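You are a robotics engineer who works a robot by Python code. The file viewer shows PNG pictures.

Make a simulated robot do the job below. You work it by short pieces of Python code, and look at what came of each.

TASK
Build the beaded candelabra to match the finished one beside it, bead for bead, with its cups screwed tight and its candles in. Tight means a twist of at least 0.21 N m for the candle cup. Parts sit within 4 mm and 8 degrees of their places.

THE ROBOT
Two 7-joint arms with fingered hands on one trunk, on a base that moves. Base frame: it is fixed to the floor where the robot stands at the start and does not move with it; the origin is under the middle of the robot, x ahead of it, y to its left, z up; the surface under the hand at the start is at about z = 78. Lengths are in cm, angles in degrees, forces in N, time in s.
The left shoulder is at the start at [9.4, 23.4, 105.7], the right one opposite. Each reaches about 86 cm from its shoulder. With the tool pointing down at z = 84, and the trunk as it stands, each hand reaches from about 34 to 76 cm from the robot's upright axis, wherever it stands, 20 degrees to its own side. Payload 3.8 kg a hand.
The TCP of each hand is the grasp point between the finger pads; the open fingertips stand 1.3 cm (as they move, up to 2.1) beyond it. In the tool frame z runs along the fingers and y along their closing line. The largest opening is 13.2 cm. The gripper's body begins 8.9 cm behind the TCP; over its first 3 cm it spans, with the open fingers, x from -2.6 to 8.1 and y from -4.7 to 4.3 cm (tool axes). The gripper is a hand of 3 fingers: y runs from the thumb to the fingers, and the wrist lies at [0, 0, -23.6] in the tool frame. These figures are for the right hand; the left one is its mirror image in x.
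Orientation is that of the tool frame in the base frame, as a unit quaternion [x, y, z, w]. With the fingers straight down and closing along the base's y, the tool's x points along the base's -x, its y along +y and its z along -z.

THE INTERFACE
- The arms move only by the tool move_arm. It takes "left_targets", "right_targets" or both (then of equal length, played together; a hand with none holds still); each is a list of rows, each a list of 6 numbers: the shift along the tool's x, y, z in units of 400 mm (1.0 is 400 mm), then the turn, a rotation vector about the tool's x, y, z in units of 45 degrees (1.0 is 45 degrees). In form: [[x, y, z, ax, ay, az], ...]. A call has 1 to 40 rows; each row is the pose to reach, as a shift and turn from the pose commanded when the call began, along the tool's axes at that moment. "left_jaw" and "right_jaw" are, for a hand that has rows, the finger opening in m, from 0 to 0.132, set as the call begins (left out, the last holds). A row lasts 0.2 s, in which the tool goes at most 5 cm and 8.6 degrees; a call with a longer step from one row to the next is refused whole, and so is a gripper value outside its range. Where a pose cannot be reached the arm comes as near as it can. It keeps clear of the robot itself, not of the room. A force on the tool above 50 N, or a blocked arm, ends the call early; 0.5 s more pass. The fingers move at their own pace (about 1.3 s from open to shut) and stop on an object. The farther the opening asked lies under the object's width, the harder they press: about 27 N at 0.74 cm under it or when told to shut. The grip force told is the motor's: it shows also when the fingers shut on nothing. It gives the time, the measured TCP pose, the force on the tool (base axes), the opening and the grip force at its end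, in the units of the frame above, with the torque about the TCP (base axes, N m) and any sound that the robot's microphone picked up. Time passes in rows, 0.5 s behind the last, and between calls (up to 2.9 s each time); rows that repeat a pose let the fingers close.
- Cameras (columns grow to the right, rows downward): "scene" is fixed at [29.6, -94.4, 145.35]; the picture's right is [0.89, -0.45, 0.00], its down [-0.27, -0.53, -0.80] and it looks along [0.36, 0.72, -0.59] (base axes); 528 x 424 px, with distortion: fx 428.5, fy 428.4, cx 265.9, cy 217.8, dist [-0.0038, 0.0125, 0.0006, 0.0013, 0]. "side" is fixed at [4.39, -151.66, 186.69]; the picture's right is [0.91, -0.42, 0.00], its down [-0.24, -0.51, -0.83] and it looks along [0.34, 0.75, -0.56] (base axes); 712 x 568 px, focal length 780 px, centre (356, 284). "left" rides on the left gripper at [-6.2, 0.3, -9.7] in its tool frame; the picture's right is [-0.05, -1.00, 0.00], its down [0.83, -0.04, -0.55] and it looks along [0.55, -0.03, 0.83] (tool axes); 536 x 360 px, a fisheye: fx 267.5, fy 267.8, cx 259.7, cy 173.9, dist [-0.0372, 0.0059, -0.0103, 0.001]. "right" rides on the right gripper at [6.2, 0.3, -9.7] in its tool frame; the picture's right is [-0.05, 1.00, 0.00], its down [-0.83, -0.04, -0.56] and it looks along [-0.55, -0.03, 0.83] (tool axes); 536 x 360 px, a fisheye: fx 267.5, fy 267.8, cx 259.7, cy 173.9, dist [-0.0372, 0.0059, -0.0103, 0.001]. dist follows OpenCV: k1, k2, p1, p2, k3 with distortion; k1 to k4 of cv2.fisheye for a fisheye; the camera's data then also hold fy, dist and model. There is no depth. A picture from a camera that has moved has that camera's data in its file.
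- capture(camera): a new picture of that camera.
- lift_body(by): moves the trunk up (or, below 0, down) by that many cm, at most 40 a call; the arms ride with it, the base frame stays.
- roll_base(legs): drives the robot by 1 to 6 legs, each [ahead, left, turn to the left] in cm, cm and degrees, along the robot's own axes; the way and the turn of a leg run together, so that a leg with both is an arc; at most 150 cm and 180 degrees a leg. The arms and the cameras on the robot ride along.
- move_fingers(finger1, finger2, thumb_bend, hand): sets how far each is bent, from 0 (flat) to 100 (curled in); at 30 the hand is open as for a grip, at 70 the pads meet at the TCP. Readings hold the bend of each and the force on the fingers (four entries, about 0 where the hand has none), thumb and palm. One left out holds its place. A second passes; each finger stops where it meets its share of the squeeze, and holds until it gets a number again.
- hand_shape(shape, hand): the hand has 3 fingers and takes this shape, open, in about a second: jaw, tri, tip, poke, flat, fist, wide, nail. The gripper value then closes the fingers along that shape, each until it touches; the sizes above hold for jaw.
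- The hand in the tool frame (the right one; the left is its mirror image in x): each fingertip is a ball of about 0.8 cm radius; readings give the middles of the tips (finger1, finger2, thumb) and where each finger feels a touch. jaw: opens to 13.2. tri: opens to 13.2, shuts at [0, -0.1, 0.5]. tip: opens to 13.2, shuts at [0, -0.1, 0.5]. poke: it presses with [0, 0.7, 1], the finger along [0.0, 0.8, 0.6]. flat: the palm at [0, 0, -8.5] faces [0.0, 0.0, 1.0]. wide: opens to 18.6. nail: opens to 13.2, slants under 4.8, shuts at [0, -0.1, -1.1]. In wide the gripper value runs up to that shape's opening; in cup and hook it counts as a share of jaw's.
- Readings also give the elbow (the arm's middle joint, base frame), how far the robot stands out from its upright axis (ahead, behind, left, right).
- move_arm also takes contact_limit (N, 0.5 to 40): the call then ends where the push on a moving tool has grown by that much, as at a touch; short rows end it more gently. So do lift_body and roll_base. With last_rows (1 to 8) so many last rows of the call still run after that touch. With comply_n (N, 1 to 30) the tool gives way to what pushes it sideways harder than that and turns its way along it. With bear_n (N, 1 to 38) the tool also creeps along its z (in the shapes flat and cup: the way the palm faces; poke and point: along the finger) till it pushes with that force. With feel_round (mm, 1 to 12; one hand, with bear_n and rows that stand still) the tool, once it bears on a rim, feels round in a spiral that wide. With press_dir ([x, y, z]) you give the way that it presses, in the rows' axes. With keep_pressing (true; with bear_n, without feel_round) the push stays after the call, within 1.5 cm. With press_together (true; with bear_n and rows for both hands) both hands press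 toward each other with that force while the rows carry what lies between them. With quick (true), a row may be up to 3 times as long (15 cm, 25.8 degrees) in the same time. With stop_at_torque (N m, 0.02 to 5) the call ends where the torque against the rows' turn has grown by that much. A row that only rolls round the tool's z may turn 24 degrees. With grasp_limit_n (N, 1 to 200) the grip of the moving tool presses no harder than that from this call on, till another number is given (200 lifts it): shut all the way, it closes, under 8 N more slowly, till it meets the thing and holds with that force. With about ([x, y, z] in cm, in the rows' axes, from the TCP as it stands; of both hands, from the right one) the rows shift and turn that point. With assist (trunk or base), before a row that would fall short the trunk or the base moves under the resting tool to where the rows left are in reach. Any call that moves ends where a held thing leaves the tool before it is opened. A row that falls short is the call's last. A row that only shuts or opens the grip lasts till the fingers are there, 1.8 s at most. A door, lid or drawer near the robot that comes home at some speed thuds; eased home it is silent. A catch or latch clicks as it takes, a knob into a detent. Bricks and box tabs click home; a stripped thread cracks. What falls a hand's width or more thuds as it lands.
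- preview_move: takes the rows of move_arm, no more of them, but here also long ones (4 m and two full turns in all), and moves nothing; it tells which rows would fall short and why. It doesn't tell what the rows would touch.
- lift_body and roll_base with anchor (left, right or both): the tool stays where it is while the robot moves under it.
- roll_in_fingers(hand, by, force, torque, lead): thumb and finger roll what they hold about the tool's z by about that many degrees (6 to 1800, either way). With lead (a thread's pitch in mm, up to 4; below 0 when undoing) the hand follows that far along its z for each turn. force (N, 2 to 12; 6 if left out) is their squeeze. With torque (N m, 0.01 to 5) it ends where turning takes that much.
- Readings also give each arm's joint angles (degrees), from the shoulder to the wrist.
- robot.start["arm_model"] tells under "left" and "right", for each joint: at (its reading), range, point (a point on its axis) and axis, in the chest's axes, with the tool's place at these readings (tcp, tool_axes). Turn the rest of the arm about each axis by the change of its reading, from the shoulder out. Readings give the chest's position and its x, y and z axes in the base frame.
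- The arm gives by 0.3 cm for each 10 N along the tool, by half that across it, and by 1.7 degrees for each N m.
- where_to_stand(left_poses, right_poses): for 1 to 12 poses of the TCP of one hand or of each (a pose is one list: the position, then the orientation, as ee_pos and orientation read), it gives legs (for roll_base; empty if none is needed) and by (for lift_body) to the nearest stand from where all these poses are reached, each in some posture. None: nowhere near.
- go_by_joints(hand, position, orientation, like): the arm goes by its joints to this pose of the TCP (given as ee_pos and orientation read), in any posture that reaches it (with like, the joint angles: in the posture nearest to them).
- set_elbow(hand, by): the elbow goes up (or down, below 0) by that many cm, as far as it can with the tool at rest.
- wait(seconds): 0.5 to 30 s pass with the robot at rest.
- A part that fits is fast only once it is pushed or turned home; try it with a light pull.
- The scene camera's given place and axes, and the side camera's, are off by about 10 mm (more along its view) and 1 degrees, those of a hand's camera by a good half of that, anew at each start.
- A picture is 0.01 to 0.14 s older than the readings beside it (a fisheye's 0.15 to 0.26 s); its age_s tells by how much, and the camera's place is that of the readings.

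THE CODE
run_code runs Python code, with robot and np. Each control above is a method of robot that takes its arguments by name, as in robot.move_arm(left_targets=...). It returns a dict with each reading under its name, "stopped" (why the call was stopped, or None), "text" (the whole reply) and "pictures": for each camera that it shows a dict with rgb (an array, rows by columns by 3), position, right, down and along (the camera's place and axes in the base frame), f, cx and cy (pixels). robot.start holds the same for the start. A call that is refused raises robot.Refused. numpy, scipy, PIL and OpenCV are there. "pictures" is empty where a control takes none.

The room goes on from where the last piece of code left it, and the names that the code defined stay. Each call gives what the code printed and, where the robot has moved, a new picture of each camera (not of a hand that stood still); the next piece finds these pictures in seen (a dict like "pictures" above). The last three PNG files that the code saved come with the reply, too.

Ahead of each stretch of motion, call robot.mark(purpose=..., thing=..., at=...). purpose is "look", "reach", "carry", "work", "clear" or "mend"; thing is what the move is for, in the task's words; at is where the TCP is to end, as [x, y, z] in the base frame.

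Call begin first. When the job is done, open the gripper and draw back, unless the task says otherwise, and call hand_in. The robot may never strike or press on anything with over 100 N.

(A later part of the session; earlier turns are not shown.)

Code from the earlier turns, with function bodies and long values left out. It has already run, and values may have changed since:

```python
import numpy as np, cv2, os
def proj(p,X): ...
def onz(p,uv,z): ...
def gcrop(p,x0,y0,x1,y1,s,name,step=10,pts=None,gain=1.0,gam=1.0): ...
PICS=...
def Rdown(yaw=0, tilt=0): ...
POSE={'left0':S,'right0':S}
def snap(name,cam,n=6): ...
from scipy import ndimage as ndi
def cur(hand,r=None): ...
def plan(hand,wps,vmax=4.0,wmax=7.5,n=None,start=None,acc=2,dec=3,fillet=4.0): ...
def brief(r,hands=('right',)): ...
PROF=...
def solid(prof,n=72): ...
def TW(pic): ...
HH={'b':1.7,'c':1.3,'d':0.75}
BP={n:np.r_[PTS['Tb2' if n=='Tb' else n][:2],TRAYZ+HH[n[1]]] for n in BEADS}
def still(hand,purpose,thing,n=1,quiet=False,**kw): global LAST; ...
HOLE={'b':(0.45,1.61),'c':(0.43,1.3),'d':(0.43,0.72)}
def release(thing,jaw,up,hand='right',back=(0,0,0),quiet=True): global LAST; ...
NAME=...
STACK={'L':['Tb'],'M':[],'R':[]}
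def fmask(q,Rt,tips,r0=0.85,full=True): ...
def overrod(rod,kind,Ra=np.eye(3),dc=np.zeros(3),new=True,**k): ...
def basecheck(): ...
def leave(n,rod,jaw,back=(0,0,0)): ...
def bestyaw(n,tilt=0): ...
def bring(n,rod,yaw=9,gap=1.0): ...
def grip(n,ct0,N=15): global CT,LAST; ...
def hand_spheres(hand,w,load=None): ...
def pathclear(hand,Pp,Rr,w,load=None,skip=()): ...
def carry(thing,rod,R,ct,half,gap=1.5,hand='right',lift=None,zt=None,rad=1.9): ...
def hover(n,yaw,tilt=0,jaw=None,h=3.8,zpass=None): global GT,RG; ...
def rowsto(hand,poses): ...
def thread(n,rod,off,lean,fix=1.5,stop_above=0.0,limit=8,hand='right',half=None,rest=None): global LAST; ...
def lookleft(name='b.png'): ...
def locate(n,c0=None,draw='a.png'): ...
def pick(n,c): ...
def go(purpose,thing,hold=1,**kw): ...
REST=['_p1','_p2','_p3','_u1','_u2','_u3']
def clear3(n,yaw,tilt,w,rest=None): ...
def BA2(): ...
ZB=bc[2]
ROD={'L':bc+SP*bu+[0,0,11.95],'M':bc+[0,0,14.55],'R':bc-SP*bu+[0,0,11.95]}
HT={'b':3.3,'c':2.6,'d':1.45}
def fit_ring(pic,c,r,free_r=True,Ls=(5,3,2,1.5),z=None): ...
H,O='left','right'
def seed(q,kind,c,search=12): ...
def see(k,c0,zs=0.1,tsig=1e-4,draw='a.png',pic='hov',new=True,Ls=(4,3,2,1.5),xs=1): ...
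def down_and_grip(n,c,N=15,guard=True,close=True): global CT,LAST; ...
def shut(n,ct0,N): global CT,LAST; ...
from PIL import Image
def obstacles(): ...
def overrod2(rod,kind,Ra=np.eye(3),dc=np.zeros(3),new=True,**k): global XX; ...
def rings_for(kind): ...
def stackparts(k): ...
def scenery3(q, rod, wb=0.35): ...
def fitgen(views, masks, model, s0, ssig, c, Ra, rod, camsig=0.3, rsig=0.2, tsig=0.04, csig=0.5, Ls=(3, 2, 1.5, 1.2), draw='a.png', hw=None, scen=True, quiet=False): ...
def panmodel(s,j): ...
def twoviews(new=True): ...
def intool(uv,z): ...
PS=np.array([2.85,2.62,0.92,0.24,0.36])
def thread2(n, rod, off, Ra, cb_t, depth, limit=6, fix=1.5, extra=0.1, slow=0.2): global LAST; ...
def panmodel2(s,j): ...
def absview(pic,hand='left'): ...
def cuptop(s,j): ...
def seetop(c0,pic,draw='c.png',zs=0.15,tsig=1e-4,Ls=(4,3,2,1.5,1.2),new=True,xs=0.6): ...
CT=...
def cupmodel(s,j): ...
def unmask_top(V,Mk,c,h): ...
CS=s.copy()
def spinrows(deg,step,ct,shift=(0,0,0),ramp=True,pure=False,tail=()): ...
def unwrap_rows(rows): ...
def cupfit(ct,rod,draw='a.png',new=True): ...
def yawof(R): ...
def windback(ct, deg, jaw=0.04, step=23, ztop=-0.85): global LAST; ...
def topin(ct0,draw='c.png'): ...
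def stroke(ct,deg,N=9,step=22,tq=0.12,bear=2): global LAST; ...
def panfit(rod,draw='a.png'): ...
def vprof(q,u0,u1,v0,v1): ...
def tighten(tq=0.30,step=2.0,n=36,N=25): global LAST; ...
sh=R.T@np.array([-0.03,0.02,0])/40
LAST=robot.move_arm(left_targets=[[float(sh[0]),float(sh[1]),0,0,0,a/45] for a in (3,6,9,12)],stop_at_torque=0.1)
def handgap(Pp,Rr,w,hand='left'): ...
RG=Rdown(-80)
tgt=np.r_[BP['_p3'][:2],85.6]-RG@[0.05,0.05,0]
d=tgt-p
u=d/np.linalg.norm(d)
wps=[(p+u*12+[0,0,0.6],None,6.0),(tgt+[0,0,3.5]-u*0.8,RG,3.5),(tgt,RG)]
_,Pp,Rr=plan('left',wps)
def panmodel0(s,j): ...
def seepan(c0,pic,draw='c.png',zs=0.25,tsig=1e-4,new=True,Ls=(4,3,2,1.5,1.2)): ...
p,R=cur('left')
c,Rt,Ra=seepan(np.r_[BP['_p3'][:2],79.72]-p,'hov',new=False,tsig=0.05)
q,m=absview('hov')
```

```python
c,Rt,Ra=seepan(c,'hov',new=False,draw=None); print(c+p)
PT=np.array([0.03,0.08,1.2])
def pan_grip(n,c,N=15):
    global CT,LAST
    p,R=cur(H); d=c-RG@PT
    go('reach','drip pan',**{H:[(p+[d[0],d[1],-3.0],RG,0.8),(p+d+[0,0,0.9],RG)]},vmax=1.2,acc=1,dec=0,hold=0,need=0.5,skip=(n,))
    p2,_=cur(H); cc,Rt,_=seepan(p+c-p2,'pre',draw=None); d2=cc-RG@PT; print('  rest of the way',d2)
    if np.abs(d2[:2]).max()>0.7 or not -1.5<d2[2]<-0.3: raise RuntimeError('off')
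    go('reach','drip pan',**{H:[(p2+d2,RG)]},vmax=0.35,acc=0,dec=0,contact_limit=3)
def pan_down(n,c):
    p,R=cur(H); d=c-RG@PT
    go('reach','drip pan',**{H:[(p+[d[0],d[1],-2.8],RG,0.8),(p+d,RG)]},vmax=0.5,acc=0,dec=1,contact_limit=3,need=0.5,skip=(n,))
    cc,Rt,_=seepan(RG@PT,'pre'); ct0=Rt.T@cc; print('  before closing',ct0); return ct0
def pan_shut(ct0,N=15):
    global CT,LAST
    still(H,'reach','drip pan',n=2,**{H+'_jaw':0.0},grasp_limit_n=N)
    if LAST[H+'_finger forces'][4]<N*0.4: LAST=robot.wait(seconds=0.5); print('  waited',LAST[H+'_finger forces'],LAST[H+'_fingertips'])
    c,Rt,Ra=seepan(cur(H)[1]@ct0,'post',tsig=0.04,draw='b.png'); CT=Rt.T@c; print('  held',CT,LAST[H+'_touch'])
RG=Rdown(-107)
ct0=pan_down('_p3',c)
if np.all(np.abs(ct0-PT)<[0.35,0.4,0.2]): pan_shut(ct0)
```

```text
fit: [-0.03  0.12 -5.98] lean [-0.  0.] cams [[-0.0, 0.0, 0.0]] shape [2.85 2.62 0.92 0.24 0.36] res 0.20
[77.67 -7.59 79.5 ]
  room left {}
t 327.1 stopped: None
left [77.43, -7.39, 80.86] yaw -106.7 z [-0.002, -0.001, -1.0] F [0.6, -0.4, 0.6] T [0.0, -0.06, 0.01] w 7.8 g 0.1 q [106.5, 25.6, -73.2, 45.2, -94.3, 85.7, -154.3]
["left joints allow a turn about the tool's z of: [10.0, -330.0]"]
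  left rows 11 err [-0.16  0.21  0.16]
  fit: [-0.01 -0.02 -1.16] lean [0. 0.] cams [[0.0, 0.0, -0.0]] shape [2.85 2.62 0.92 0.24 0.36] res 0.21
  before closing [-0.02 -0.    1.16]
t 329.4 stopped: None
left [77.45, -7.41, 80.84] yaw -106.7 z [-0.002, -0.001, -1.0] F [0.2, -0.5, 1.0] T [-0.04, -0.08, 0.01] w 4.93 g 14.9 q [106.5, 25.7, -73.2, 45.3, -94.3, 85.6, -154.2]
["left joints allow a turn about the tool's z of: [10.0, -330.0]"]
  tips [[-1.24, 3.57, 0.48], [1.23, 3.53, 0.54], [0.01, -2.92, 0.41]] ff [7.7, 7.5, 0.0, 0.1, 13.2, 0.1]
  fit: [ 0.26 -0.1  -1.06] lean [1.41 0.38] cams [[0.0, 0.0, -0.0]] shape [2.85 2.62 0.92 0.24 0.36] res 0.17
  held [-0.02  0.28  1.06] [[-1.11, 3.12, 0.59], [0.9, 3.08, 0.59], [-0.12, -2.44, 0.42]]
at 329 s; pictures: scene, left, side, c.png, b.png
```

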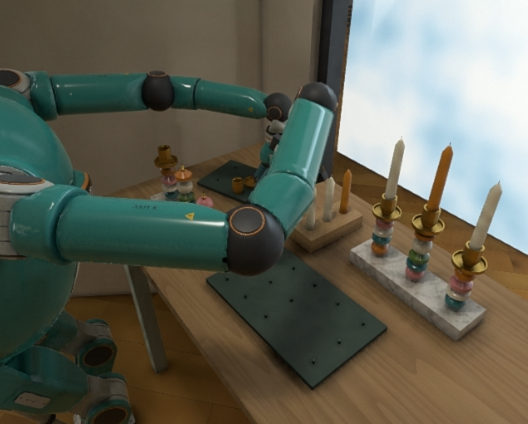

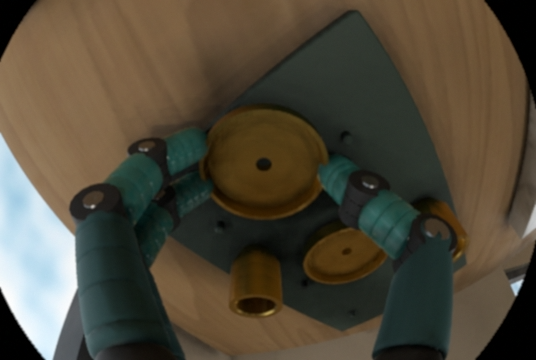

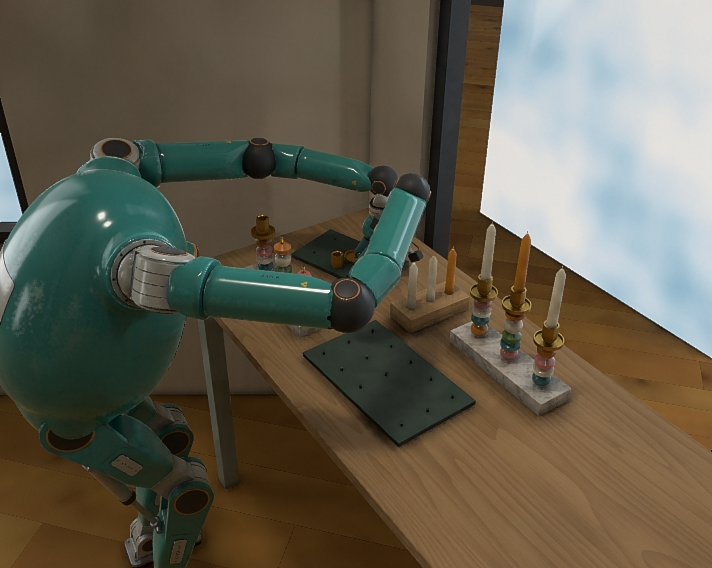

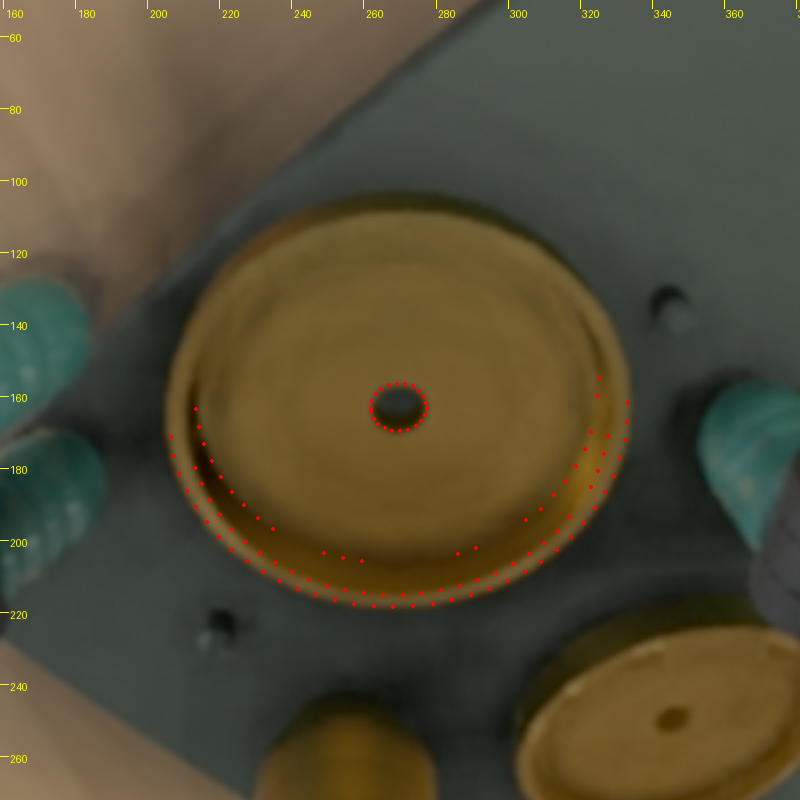

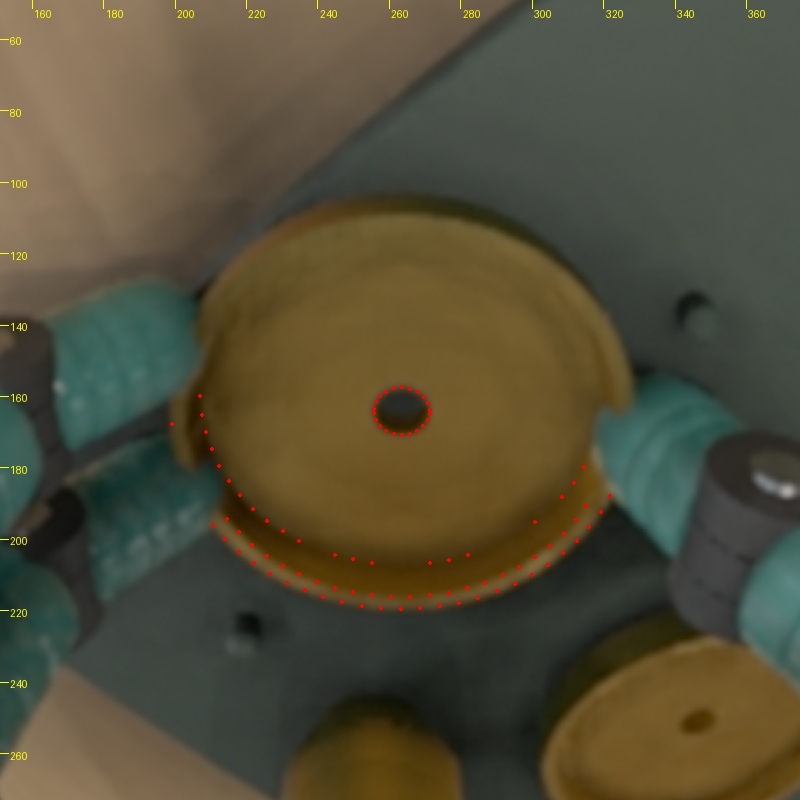

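```python
def carry_l(n,rod,yaw,ub,gap,lift=9,mingap=3.0,bend=(0,0,0)):
    p,R0=cur(H); R=Rdown(yaw); tgt=ROD[rod]+[0,0,gap]-R@ub
    if n[1]=='p': load=[np.r_[ub-[0,0,0.46]+2.4*np.array([np.cos(a),np.sin(a),0]),0.55] for a in np.arange(10)*np.pi/5]
    else: load=[np.r_[ub[:2],ub[2]-z,1.55] for z in (2.8,1.4)]
    d=tgt-p; d[2]=0; L=np.linalg.norm(d); u=d/L
    wps=[(p+[0,0,lift],R0,5.0),(np.r_[(tgt-u*min(11,L*0.5))[:2],tgt[2]+1.7]+bend,None,6.0),(tgt+[0,0,1.5],R,2.0),(tgt,R)]
    _,Pp,Rr=plan(H,wps); g=handgap(Pp,Rr,LAST[H+'_width']); print('  gap to other hand',g)
    if g<mingap: raise RuntimeError('hands too close')
    go('carry',NAME[n],**{H:wps},load=load,need=0.6); print('  ',LAST[H+'_fingertips'],LAST[H+'_finger forces'])
def panover(rod,ct,new=True,draw='a.png'):
    V,Mk,p,Rt=twoviews(new)
    cb,Ra,x,s=fitgen(V,Mk,panmodel,PS,[1e-4]*5,p+Rt@ct,np.eye(3),rod,Ls=(5,4,3,2,1.5,1.2),draw=draw,hw=2.0)
    b=Rt.T@(cb-p-x[5:8]); print('  in tool',b); return cb-ROD[rod],Ra,b
REST.remove('_p3')
carry_l('_p3','R',-80,CT,1.3)
off,Ra,CB=panover('R',CT)
```

```text
gap to other hand 5.5
  room left {'rodR': (2.2, 11)}
t 332.3 stopped: None
left [53.54, -17.59, 95.39] yaw -80.3 z [-0.004, -0.002, -1.0] F [0.2, 0.2, -0.6] T [-0.01, 0.02, -0.02] w 4.91 g 15.5 q [117.5, 31.9, -66.2, 100.8, -82.2, 97.7, -74.4]
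["left joints allow a turn about the tool's z of: [90.0, -250.0]"]
  left rows 12 err [ 0.13  0.06 -0.12]
   [[-1.24, 3.57, 0.48], [1.23, 3.53, 0.54], [0.01, -2.92, 0.41]] [7.0, 6.7, 0.1, 0.0, 13.6, 0.0]
  fit: [ 0.3  -0.16  1.25] lean [0.98 0.71] cams [[0.19, -0.12, 0.1], [0.06, -0.14, 0.05]] shape [2.85 2.62 0.92 0.24 0.36] res 0.17
  in tool [-0.11  0.24  1.09]
at 332 s; pictures: scene, left, side, a.png
```

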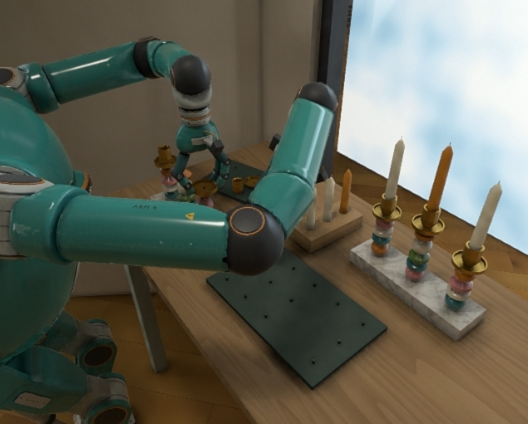

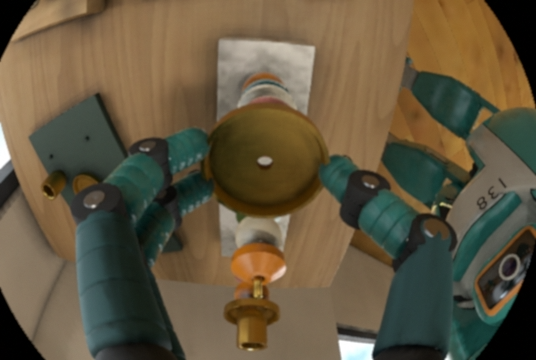

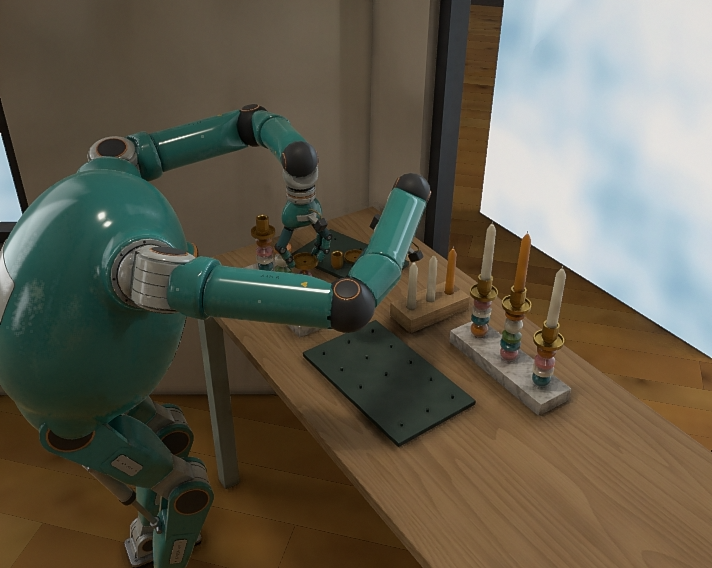

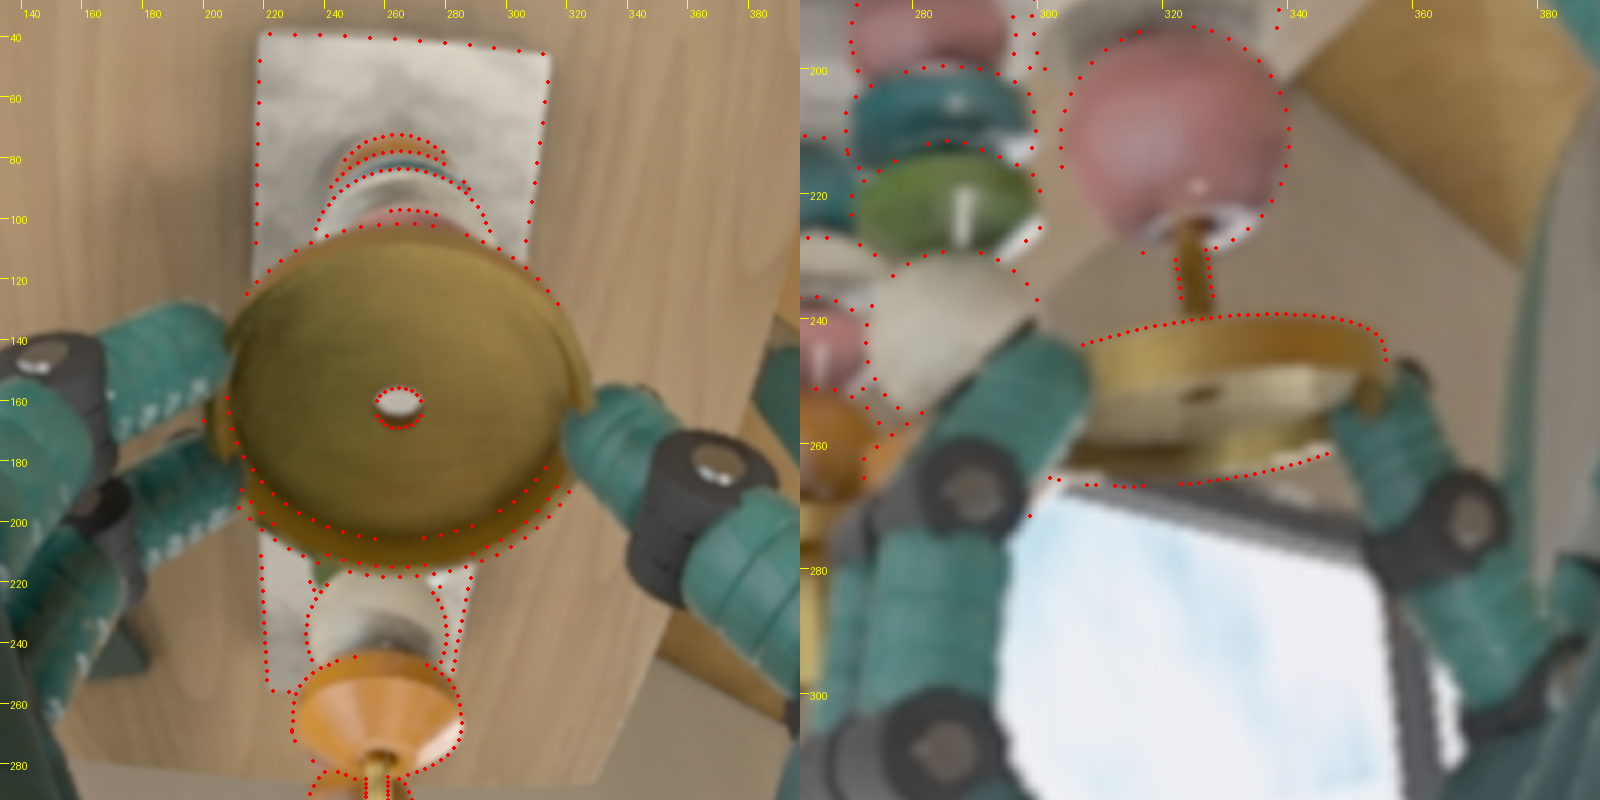

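```python
left=thread2('_p3','R',off,Ra,CB,1.2,limit=5,extra=0.05)
off,Ra,CB=panover('R',CB)
```

```text
t 335.3 stopped: stopped in row 10 (left hand): the force on the tool changed by as much as was asked; the commanded pose now lies on the row's line, as far along as the tool got
left [53.18, -17.29, 93.2] yaw -80.3 z [-0.001, -0.002, -1.0] F [0.6, -0.4, 1.4] T [0.02, -0.03, 0.0] w 4.87 g 15.0 q [115.5, 31.8, -67.6, 102.5, -84.3, 96.1, -73.5]
["left joints allow a turn about the tool's z of: [90.0, -250.0]", "stopped in row 10 (left hand): the force on the tool changed by as much as was asked; the commanded pose now lies on the row's line, as far along as the tool got"]
  still to go 0.31 xy err [-0.06  0.14] [[-1.24, 3.57, 0.48], [1.23, 3.53, 0.54], [0.01, -2.92, 0.41]] [7.7, 7.1, 0.0, 0.0, 13.6, 0.1]
  fit: [-0.02 -0.11 -0.97] lean [0.34 1.61] cams [[0.21, -0.33, -0.01], [0.2, -0.21, 0.18]] shape [2.85 2.62 0.92 0.24 0.36] res 0.21
  in tool [-0.15  0.25  1.01]
at 335 s; pictures: scene, left, side, a.png
```

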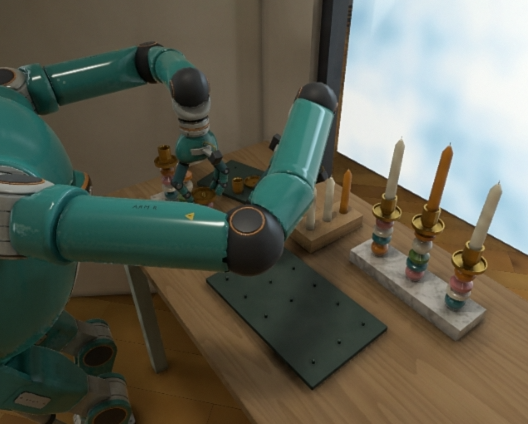

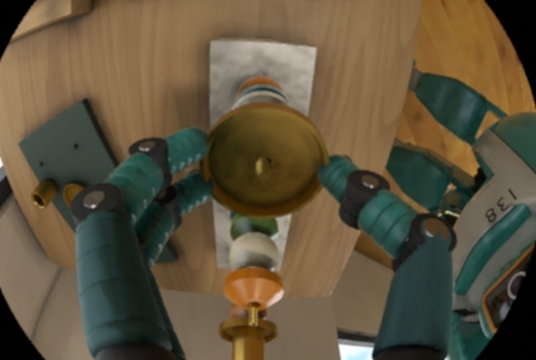

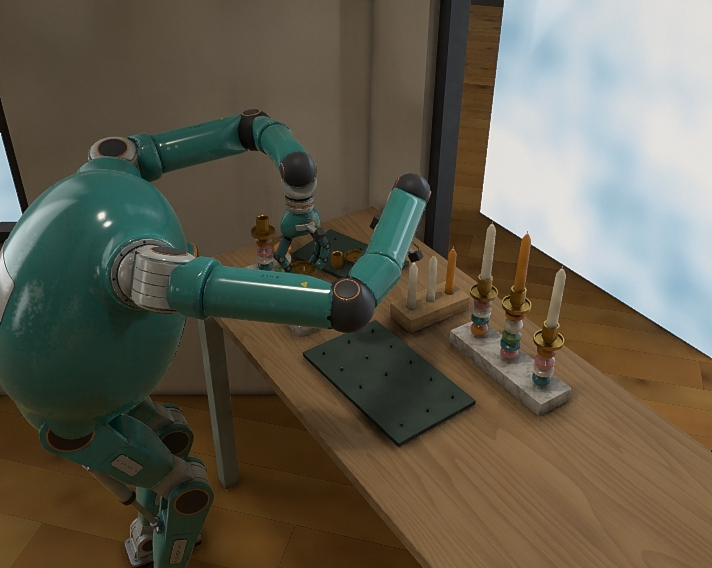

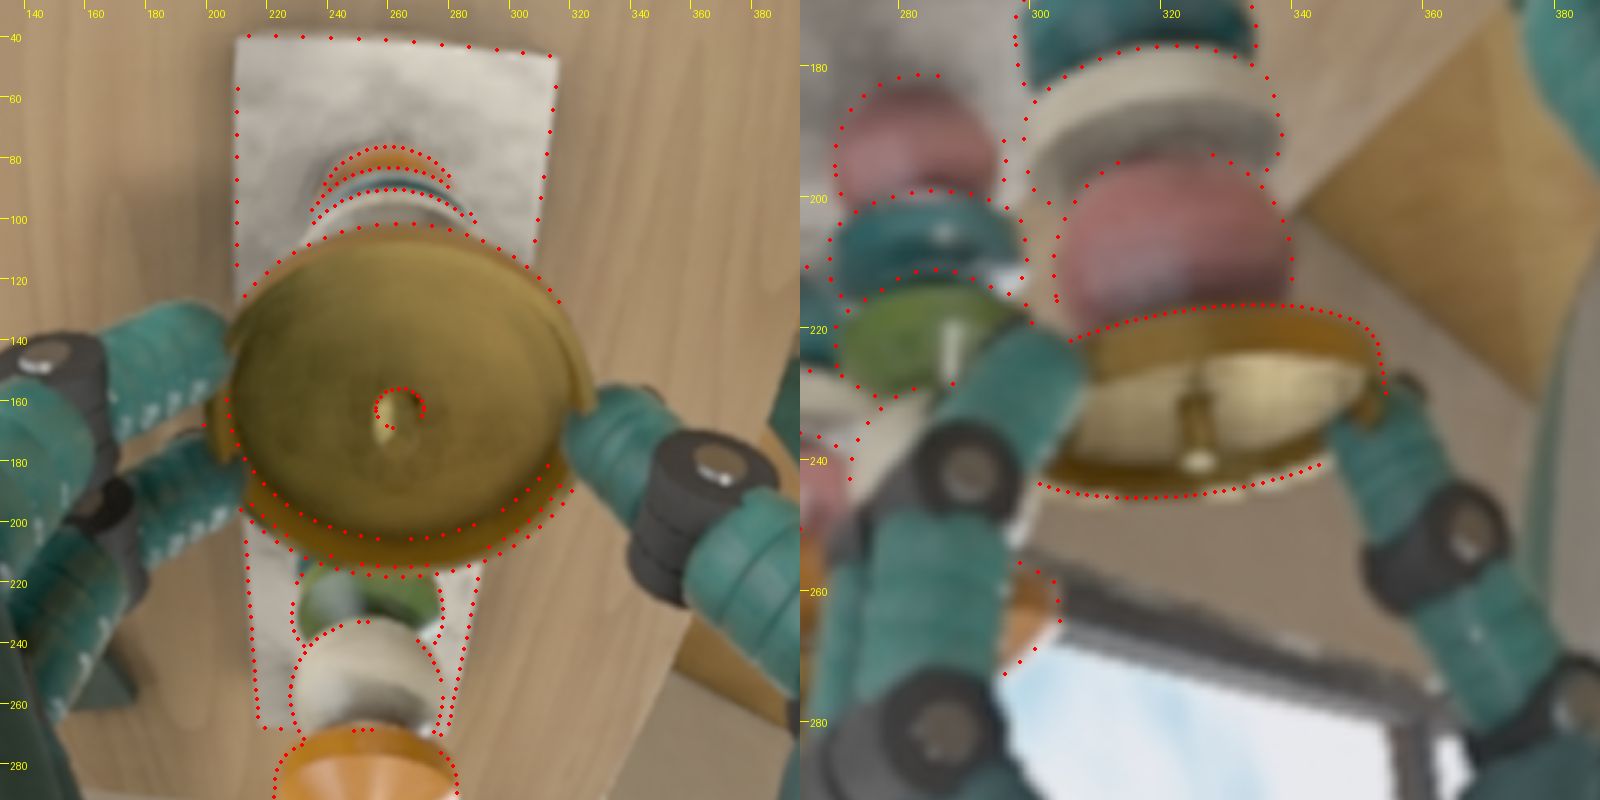

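```python
STACK['R'].append('_p3'); RSH=np.array([0.33,-0.3,0.1])
def to_hover(n,yaw,z,jaw,out=10):
    global RG
    p,R0=cur(H); RG=Rdown(yaw); tgt=np.r_[BP[n][:2],z]-RG@[0.05,0.05,0]
    d=tgt-p; d[2]=0; L=np.linalg.norm(d); u=d/L; y0=yawof(R0)
    wps=[(p+u*min(out,L*0.55)+[0,0,0.4],None,6.0),(tgt+[0,0,3.2]-u*0.7,RG,3.2),(tgt,RG)]
    _,Pp,Rr=plan(H,wps,4.0,8.2); g=handgap(Pp,Rr,jaw*100); print('  gap',g)
    if g<3: raise RuntimeError('hands too close')
    go('reach',NAME[n],**{H:wps,H+'_jaw':jaw},need=0.7,wmax=8.2)
release('drip pan',0.068,3.6,hand='left')
to_hover('_u2',40,87.2,0.052)
p,R=cur('left'); c,Rt,_=seetop(np.r_[BP['_u2'][:2],83.43]-p,'hov',zs=0.2); print(c+p)
```

```text
t 337.3 stopped: None
left [53.07, -17.55, 96.47] yaw -80.3 z [-0.003, -0.003, -1.0] F [0.7, 0.8, 0.2] T [-0.01, 0.01, -0.01] w 6.77 g 0.1 q [118.4, 32.1, -65.1, 101.0, -81.0, 98.7, -74.0]
["left joints allow a turn about the tool's z of: [90.0, -250.0]"]
  gap 7.3
  room left {'rodR': (2.4, 4), 'panR': (2.2, 6)}
t 341.3 stopped: None
left [68.67, -1.03, 87.4] yaw 40.0 z [0.001, 0.004, -1.0] F [0.6, 0.4, -0.5] T [-0.02, -0.01, 0.0] w 5.24 g 0.1 q [107.0, 50.3, -73.4, 87.1, -88.2, 89.4, 10.6]
["left joints allow a turn about the tool's z of: [180.0, -160.0]"]
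  left rows 18 err [-0.07  0.26  0.2 ]
  fit: [-0.11 -0.46 -4.25] lean [-0. -0.] cams [[0.0, 0.0, 0.0]] shape [1.51 1.16] res 0.10
[68.56 -1.49 83.15]
at 341 s; pictures: scene, left, side, c.png
```

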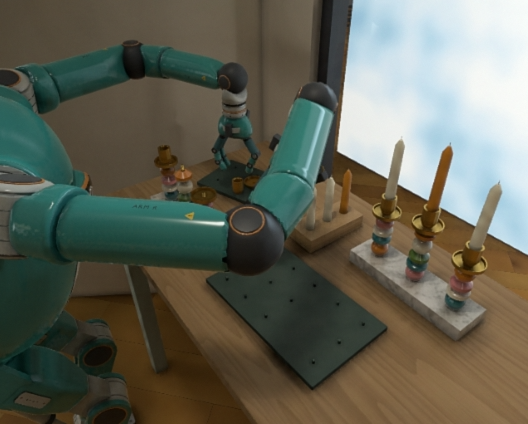

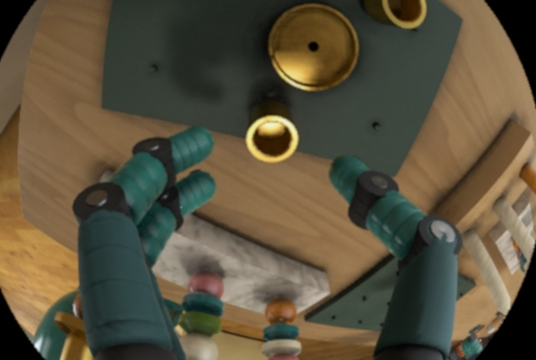

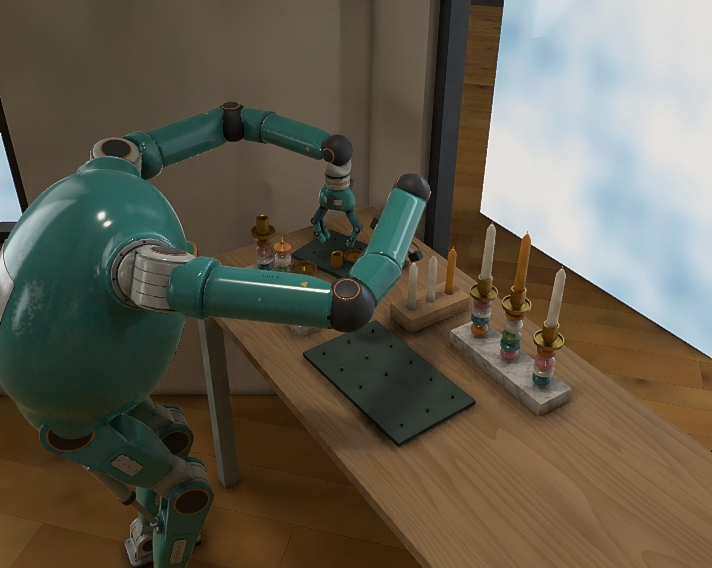

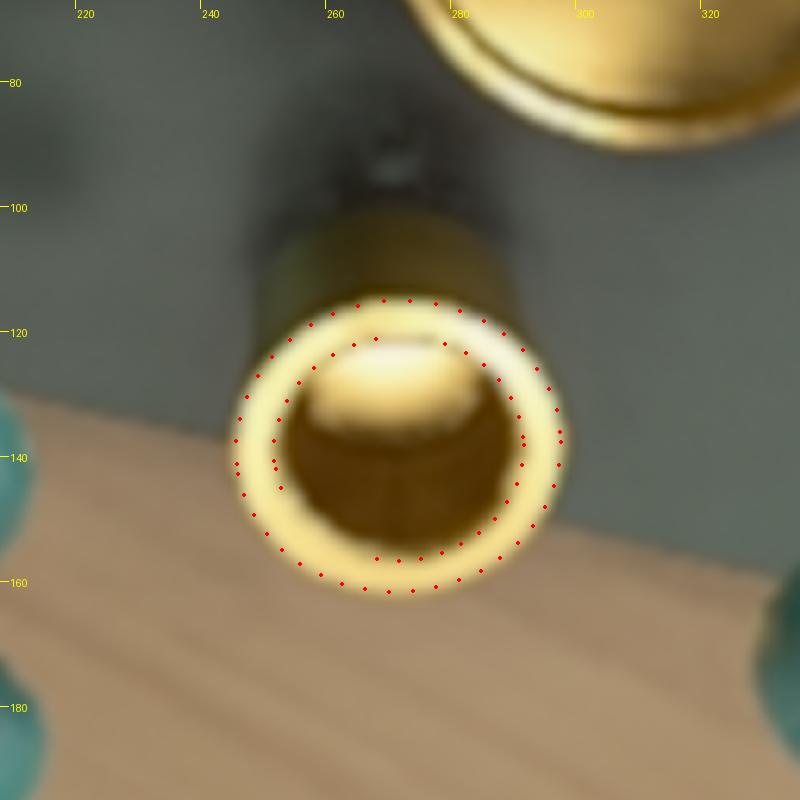

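```python
UT=np.array([0.03,0.08,-0.85])
def cup_grip(n,c,N=15):
    global CT,LAST
    p,R=cur(H); d=c-RG@UT
    go('reach','candle cup',**{H:[(p+[d[0],d[1],-1.2],None,1.0),(p+d,RG)]},vmax=1.6,acc=1,dec=2)
    ct0=topin(UT)
    if not np.all(np.abs(ct0-UT)<[0.3,0.35,0.45]): raise RuntimeError('off centre')
    still(H,'reach','candle cup',n=2,**{H+'_jaw':0.0},grasp_limit_n=N)
    if LAST[H+'_finger forces'][4]<N*0.4: LAST=robot.wait(seconds=0.5); print('waited',LAST[H+'_finger forces'],LAST[H+'_fingertips'])
    CT=topin(ct0,draw=None); REST.remove(n)
cup_grip('_u2',c)
carry_l('_u2','R',158,CT+[0,0,4.03],1.2,lift=10)
off,Ra,UB,UT_=cupfit(CT+[0,0,4.03],'R')
```

```text
t 342.8 stopped: None
left [68.86, -1.67, 82.5] yaw 40.0 z [0.001, 0.004, -1.0] F [-0.3, 0.0, 1.3] T [0.01, -0.01, 0.02] w 5.24 g 0.1 q [103.0, 47.7, -75.3, 85.8, -92.0, 85.2, 10.9]
["left joints allow a turn about the tool's z of: [180.0, -160.0]"]
  left rows 5 err [ 0.23 -0.14  0.2 ]
  cup top in tool [ 0.1   0.25 -0.9 ]
t 344.8 stopped: None
left [68.87, -1.65, 82.47] yaw 40.0 z [0.001, 0.004, -1.0] F [-0.7, 0.8, 0.4] T [0.01, 0.0, 0.0] w 2.27 g 15.3 q [103.0, 47.7, -75.3, 85.8, -92.0, 85.1, 10.9]
["left joints allow a turn about the tool's z of: [180.0, -160.0]"]
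  tips [[-1.17, 1.74, 0.52], [1.18, 1.84, 0.45], [0.02, -2.01, 0.44]] ff [6.2, 6.4, 0.0, 0.0, 12.3, 0.1]
  cup top in tool [ 0.28  0.27 -0.64]
  gap to other hand 9.2
  room left {'_p2': (1.7, 0), 'panR': (1.2, 20), 'stackR': (2.4, 20), 'rodR': (1.1, 20)}
t 349.4 stopped: None
left [53.62, -17.26, 97.74] yaw 157.9 z [0.001, -0.004, -1.0] F [0.3, 0.3, -1.7] T [-0.02, 0.0, 0.0] w 2.26 g 15.2 q [126.8, 35.8, -76.0, 100.3, -73.7, 89.2, 160.8]
["left joints allow a turn about the tool's z of: [330.0, -10.0]"]
  left rows 21 err [ 0.1   0.01 -0.  ]
   [[-1.2, 1.6, 0.46], [1.18, 1.84, 0.45], [0.02, -2.01, 0.44]] [6.3, 6.5, 0.0, 0.1, 12.3, 0.0]
  fit: [0.38 0.46 0.9 ] lean [ 0.45 -6.4 ] cams [[0.06, 0.06, 0.09], [-0.06, 0.19, -0.1]] shape [1.51 1.17 4.03 1.13 0.92 1.52] res 0.19
  in tool [ 0.32 -0.2   3.77] top [ 0.53  0.22 -0.23]
at 349 s; pictures: scene, left, side, c.png, a.png
```

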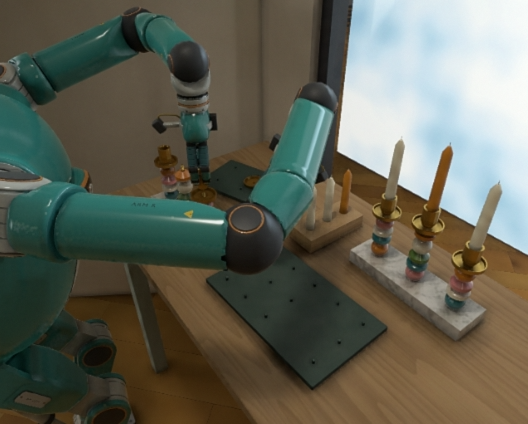

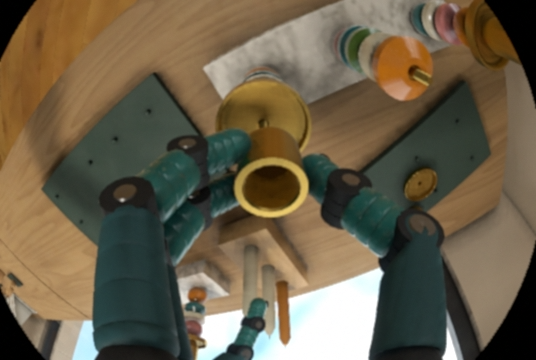

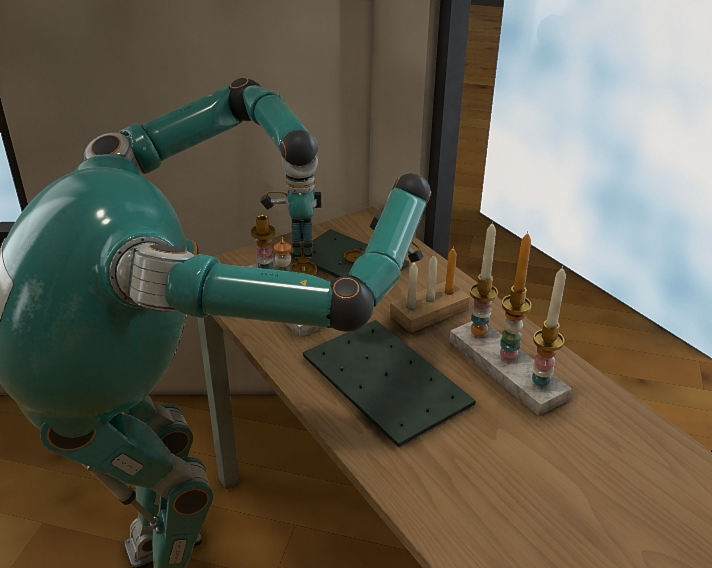

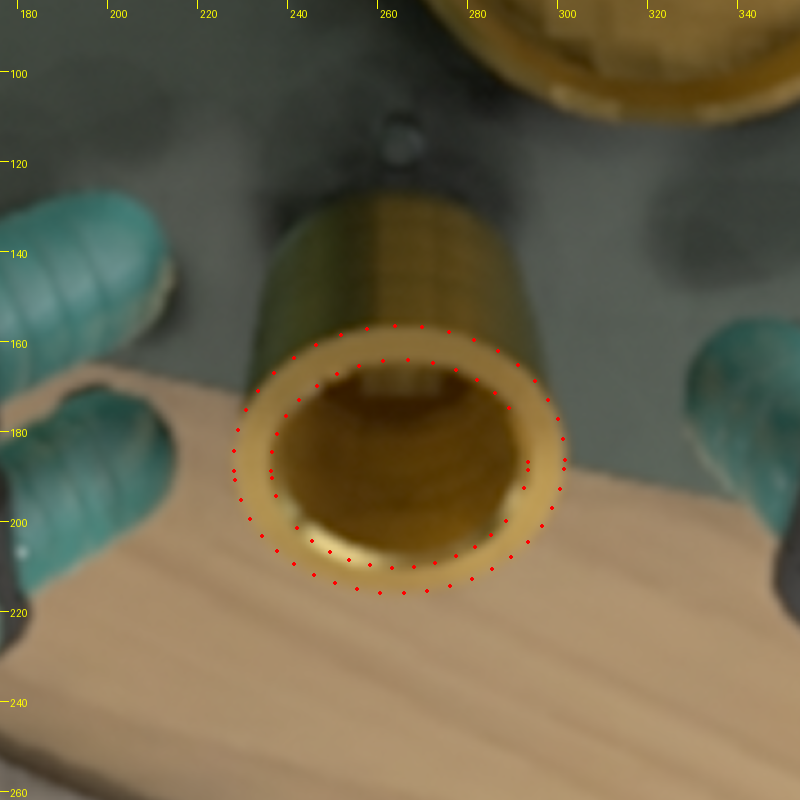

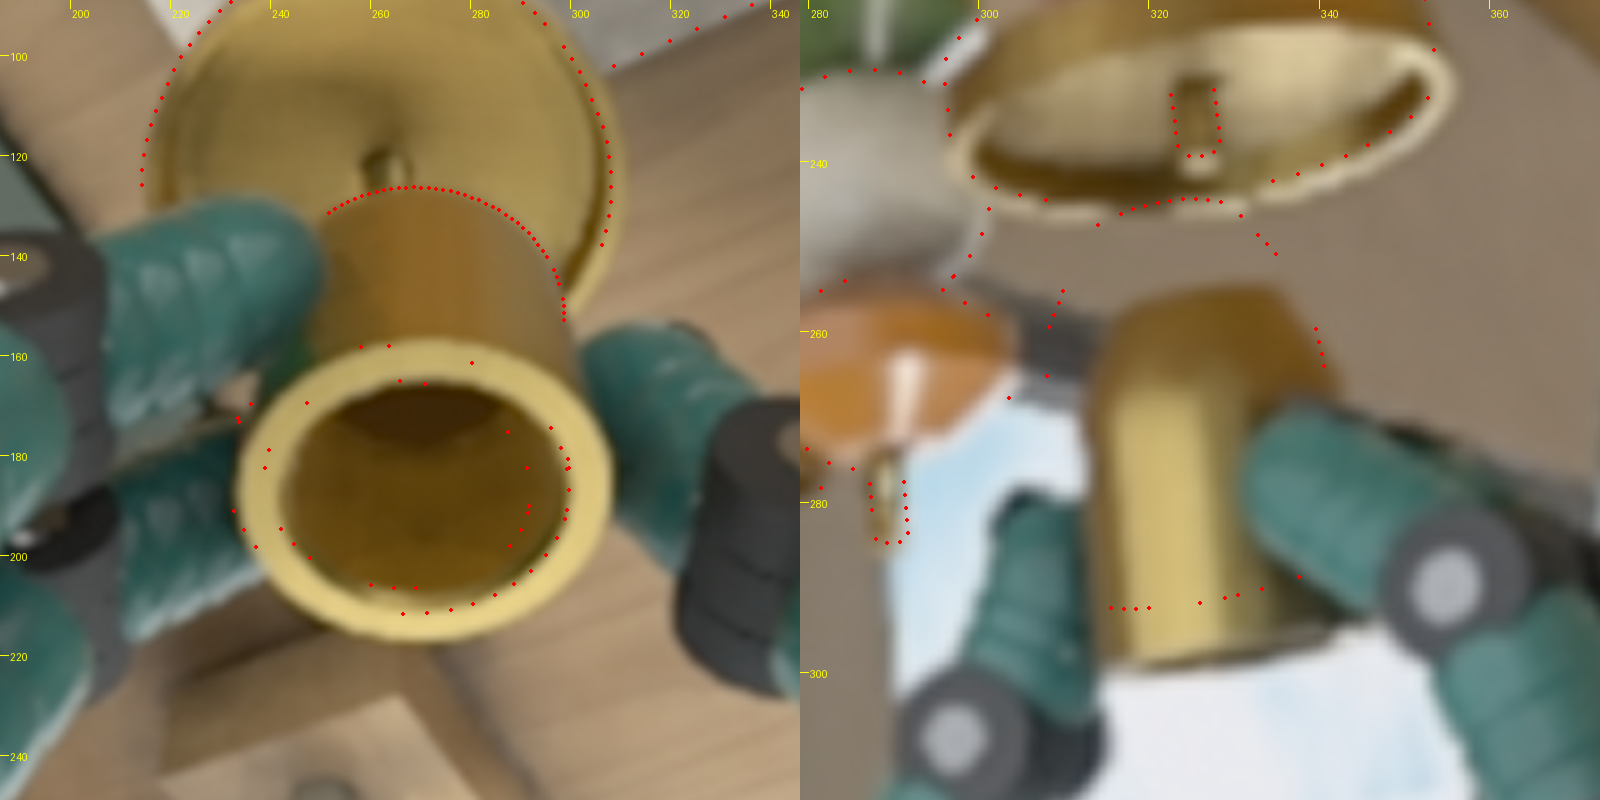

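```python
def ringsearch(q,Rt,ct0,rings,rng=(0.6,0.6,0.5),st=0.05):
    g=np.sqrt(sum(ndi.gaussian_gradient_magnitude(q['f32'][...,k].astype(float),0.8)**2 for k in range(3))); g=np.minimum(g,25)
    t=np.linspace(0,2*np.pi,40,endpoint=False); X=np.vstack([np.c_[r*np.cos(t),r*np.sin(t),z+0*t] for r,z in rings])
    G=np.stack(np.meshgrid(np.arange(-rng[0],rng[0]+1e-6,st),np.arange(-rng[1],rng[1]+1e-6,st),np.arange(-rng[2],rng[2]+1e-6,0.1),indexing='ij'),-1).reshape(-1,3)
    u=proj(q,(((G+ct0)@Rt.T)[:,None]+X[None]).reshape(-1,3)); s=ndi.map_coordinates(g,[u[:,1],u[:,0]],order=1).reshape(len(G),-1).mean(1)
    return G[s.argmax()]+ct0
def topin(ct0,draw='c.png',pic='pre',new=True):
    if new: snap(pic,H)
    q,Rt=TW(pic); m=np.zeros(q['rgb'].shape[:2],np.uint8); ct0=ringsearch(q,Rt,np.array(ct0,float),[(CS[0],0),(CS[1],0)])
    c,Ra,x,s=fitgen([q],[m],cuptop,CS[:2],[1e-4,1e-4],Rt@ct0,np.eye(3),None,camsig=1e-4,tsig=1e-4,csig=0.4,Ls=(2,1.5,1.2),draw=draw,scen=False,hw=2.0,quiet=True)
    print('  cup top in tool',Rt.T@c); return Rt.T@c
CT=topin(UT,draw=None,pic='hw',new=False)
off,Ra,UB,UT_=cupfit(CT+[0,0,4.03],'R',new=False)
```

```text
cup top in tool [ 0.03  0.01 -1.03]
  fit: [0.1  0.29 1.81] lean [-0.77  0.62] cams [[0.04, 0.03, 0.25], [-0.05, 0.2, -0.11]] shape [1.51 1.17 4.03 1.13 0.92 1.52] res 0.16
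  in tool [0.14 0.03 3.02] top [ 0.09  0.03 -1.01]
at 349 s; pictures: a.png
```

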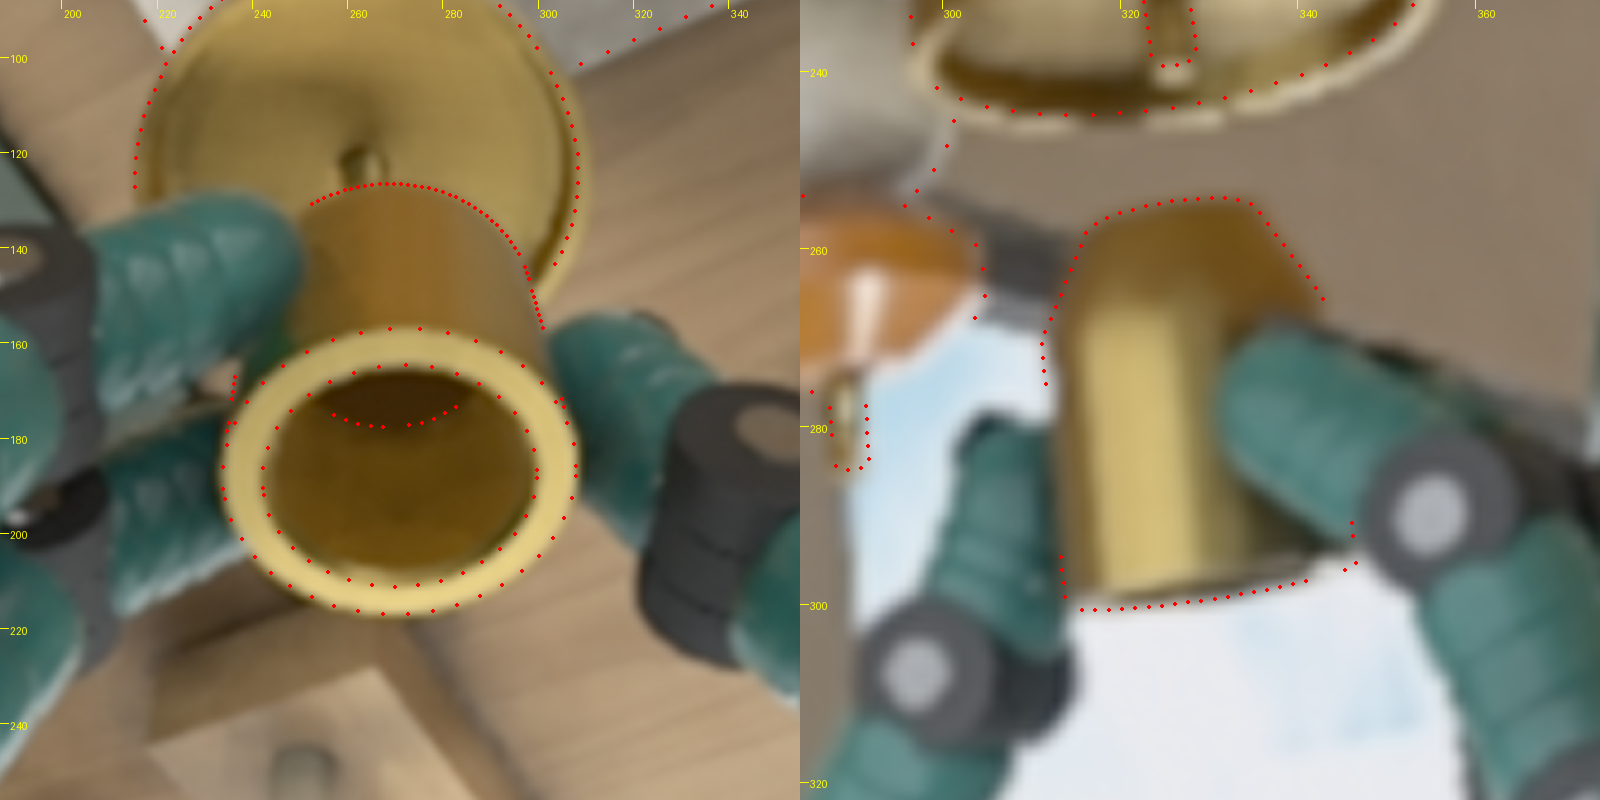

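```python
def stackparts(k):
    z=ZB; out=[]
    for n in STACK[k]:
        kd=n[1]
        if kd in 'bcd': out.append((n,solid(PROF[kd],36)+np.r_[ROD[k][:2],z+HT[kd]/2+0.02*(z-ZB)]))
        elif kd in 'pu': out.append((n,solid(PROF[kd],36)+np.r_[ROD[k][:2],z+HH[kd]+0.27]))
        z+=HT.get(kd,0)
    return out
off,Ra,UB,UT_=cupfit(UB,'R',new=False,draw=None)
thread2('_u2','R',off,Ra,UB,0.6,limit=3,fix=0.8,slow=0.15)
CT=topin(UT_,draw=None); off,Ra,UB,UT_=cupfit(CT+[0,0,4.03],'R')
```

```text
fit: [0.09 0.31 1.87] lean [-0.79  0.49] cams [[0.03, 0.04, 0.3], [-0.01, 0.15, -0.06]] shape [1.51 1.17 4.03 1.13 0.92 1.52] res 0.18
  in tool [0.14 0.02 3.02] top [ 0.09  0.03 -1.01]
t 351.2 stopped: stopped in row 6 (left hand): the force on the tool changed by as much as was asked; the commanded pose now lies on the row's line, as far along as the tool got
left [53.31, -17.56, 96.27] yaw 158.0 z [-0.012, 0.0, -1.0] F [0.1, 0.4, 0.7] T [0.05, -0.04, 0.03] w 2.27 g 15.1 q [125.8, 34.6, -76.8, 100.1, -74.2, 88.5, 161.1]
["left joints allow a turn about the tool's z of: [330.0, -10.0]", "stopped in row 6 (left hand): the force on the tool changed by as much as was asked; the commanded pose now lies on the row's line, as far along as the tool got"]
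  still to go 1.10 xy err [-0.26  0.04] [[-1.21, 1.85, 0.46], [1.18, 1.84, 0.45], [-0.03, -1.87, 0.29]] [6.5, 7.3, 0.1, 0.1, 13.1, 0.0]
  cup top in tool [-0.02  0.04 -1.08]
  fit: [-0.27 -0.03  0.23] lean [-1.    0.09] cams [[-0.0, -0.01, 0.1], [0.1, 0.04, 0.07]] shape [1.51 1.17 4.03 1.13 0.92 1.52] res 0.20
  in tool [0.17 0.03 2.99] top [ 0.05  0.07 -1.04]
at 351 s; pictures: scene, left, side, a.png
```

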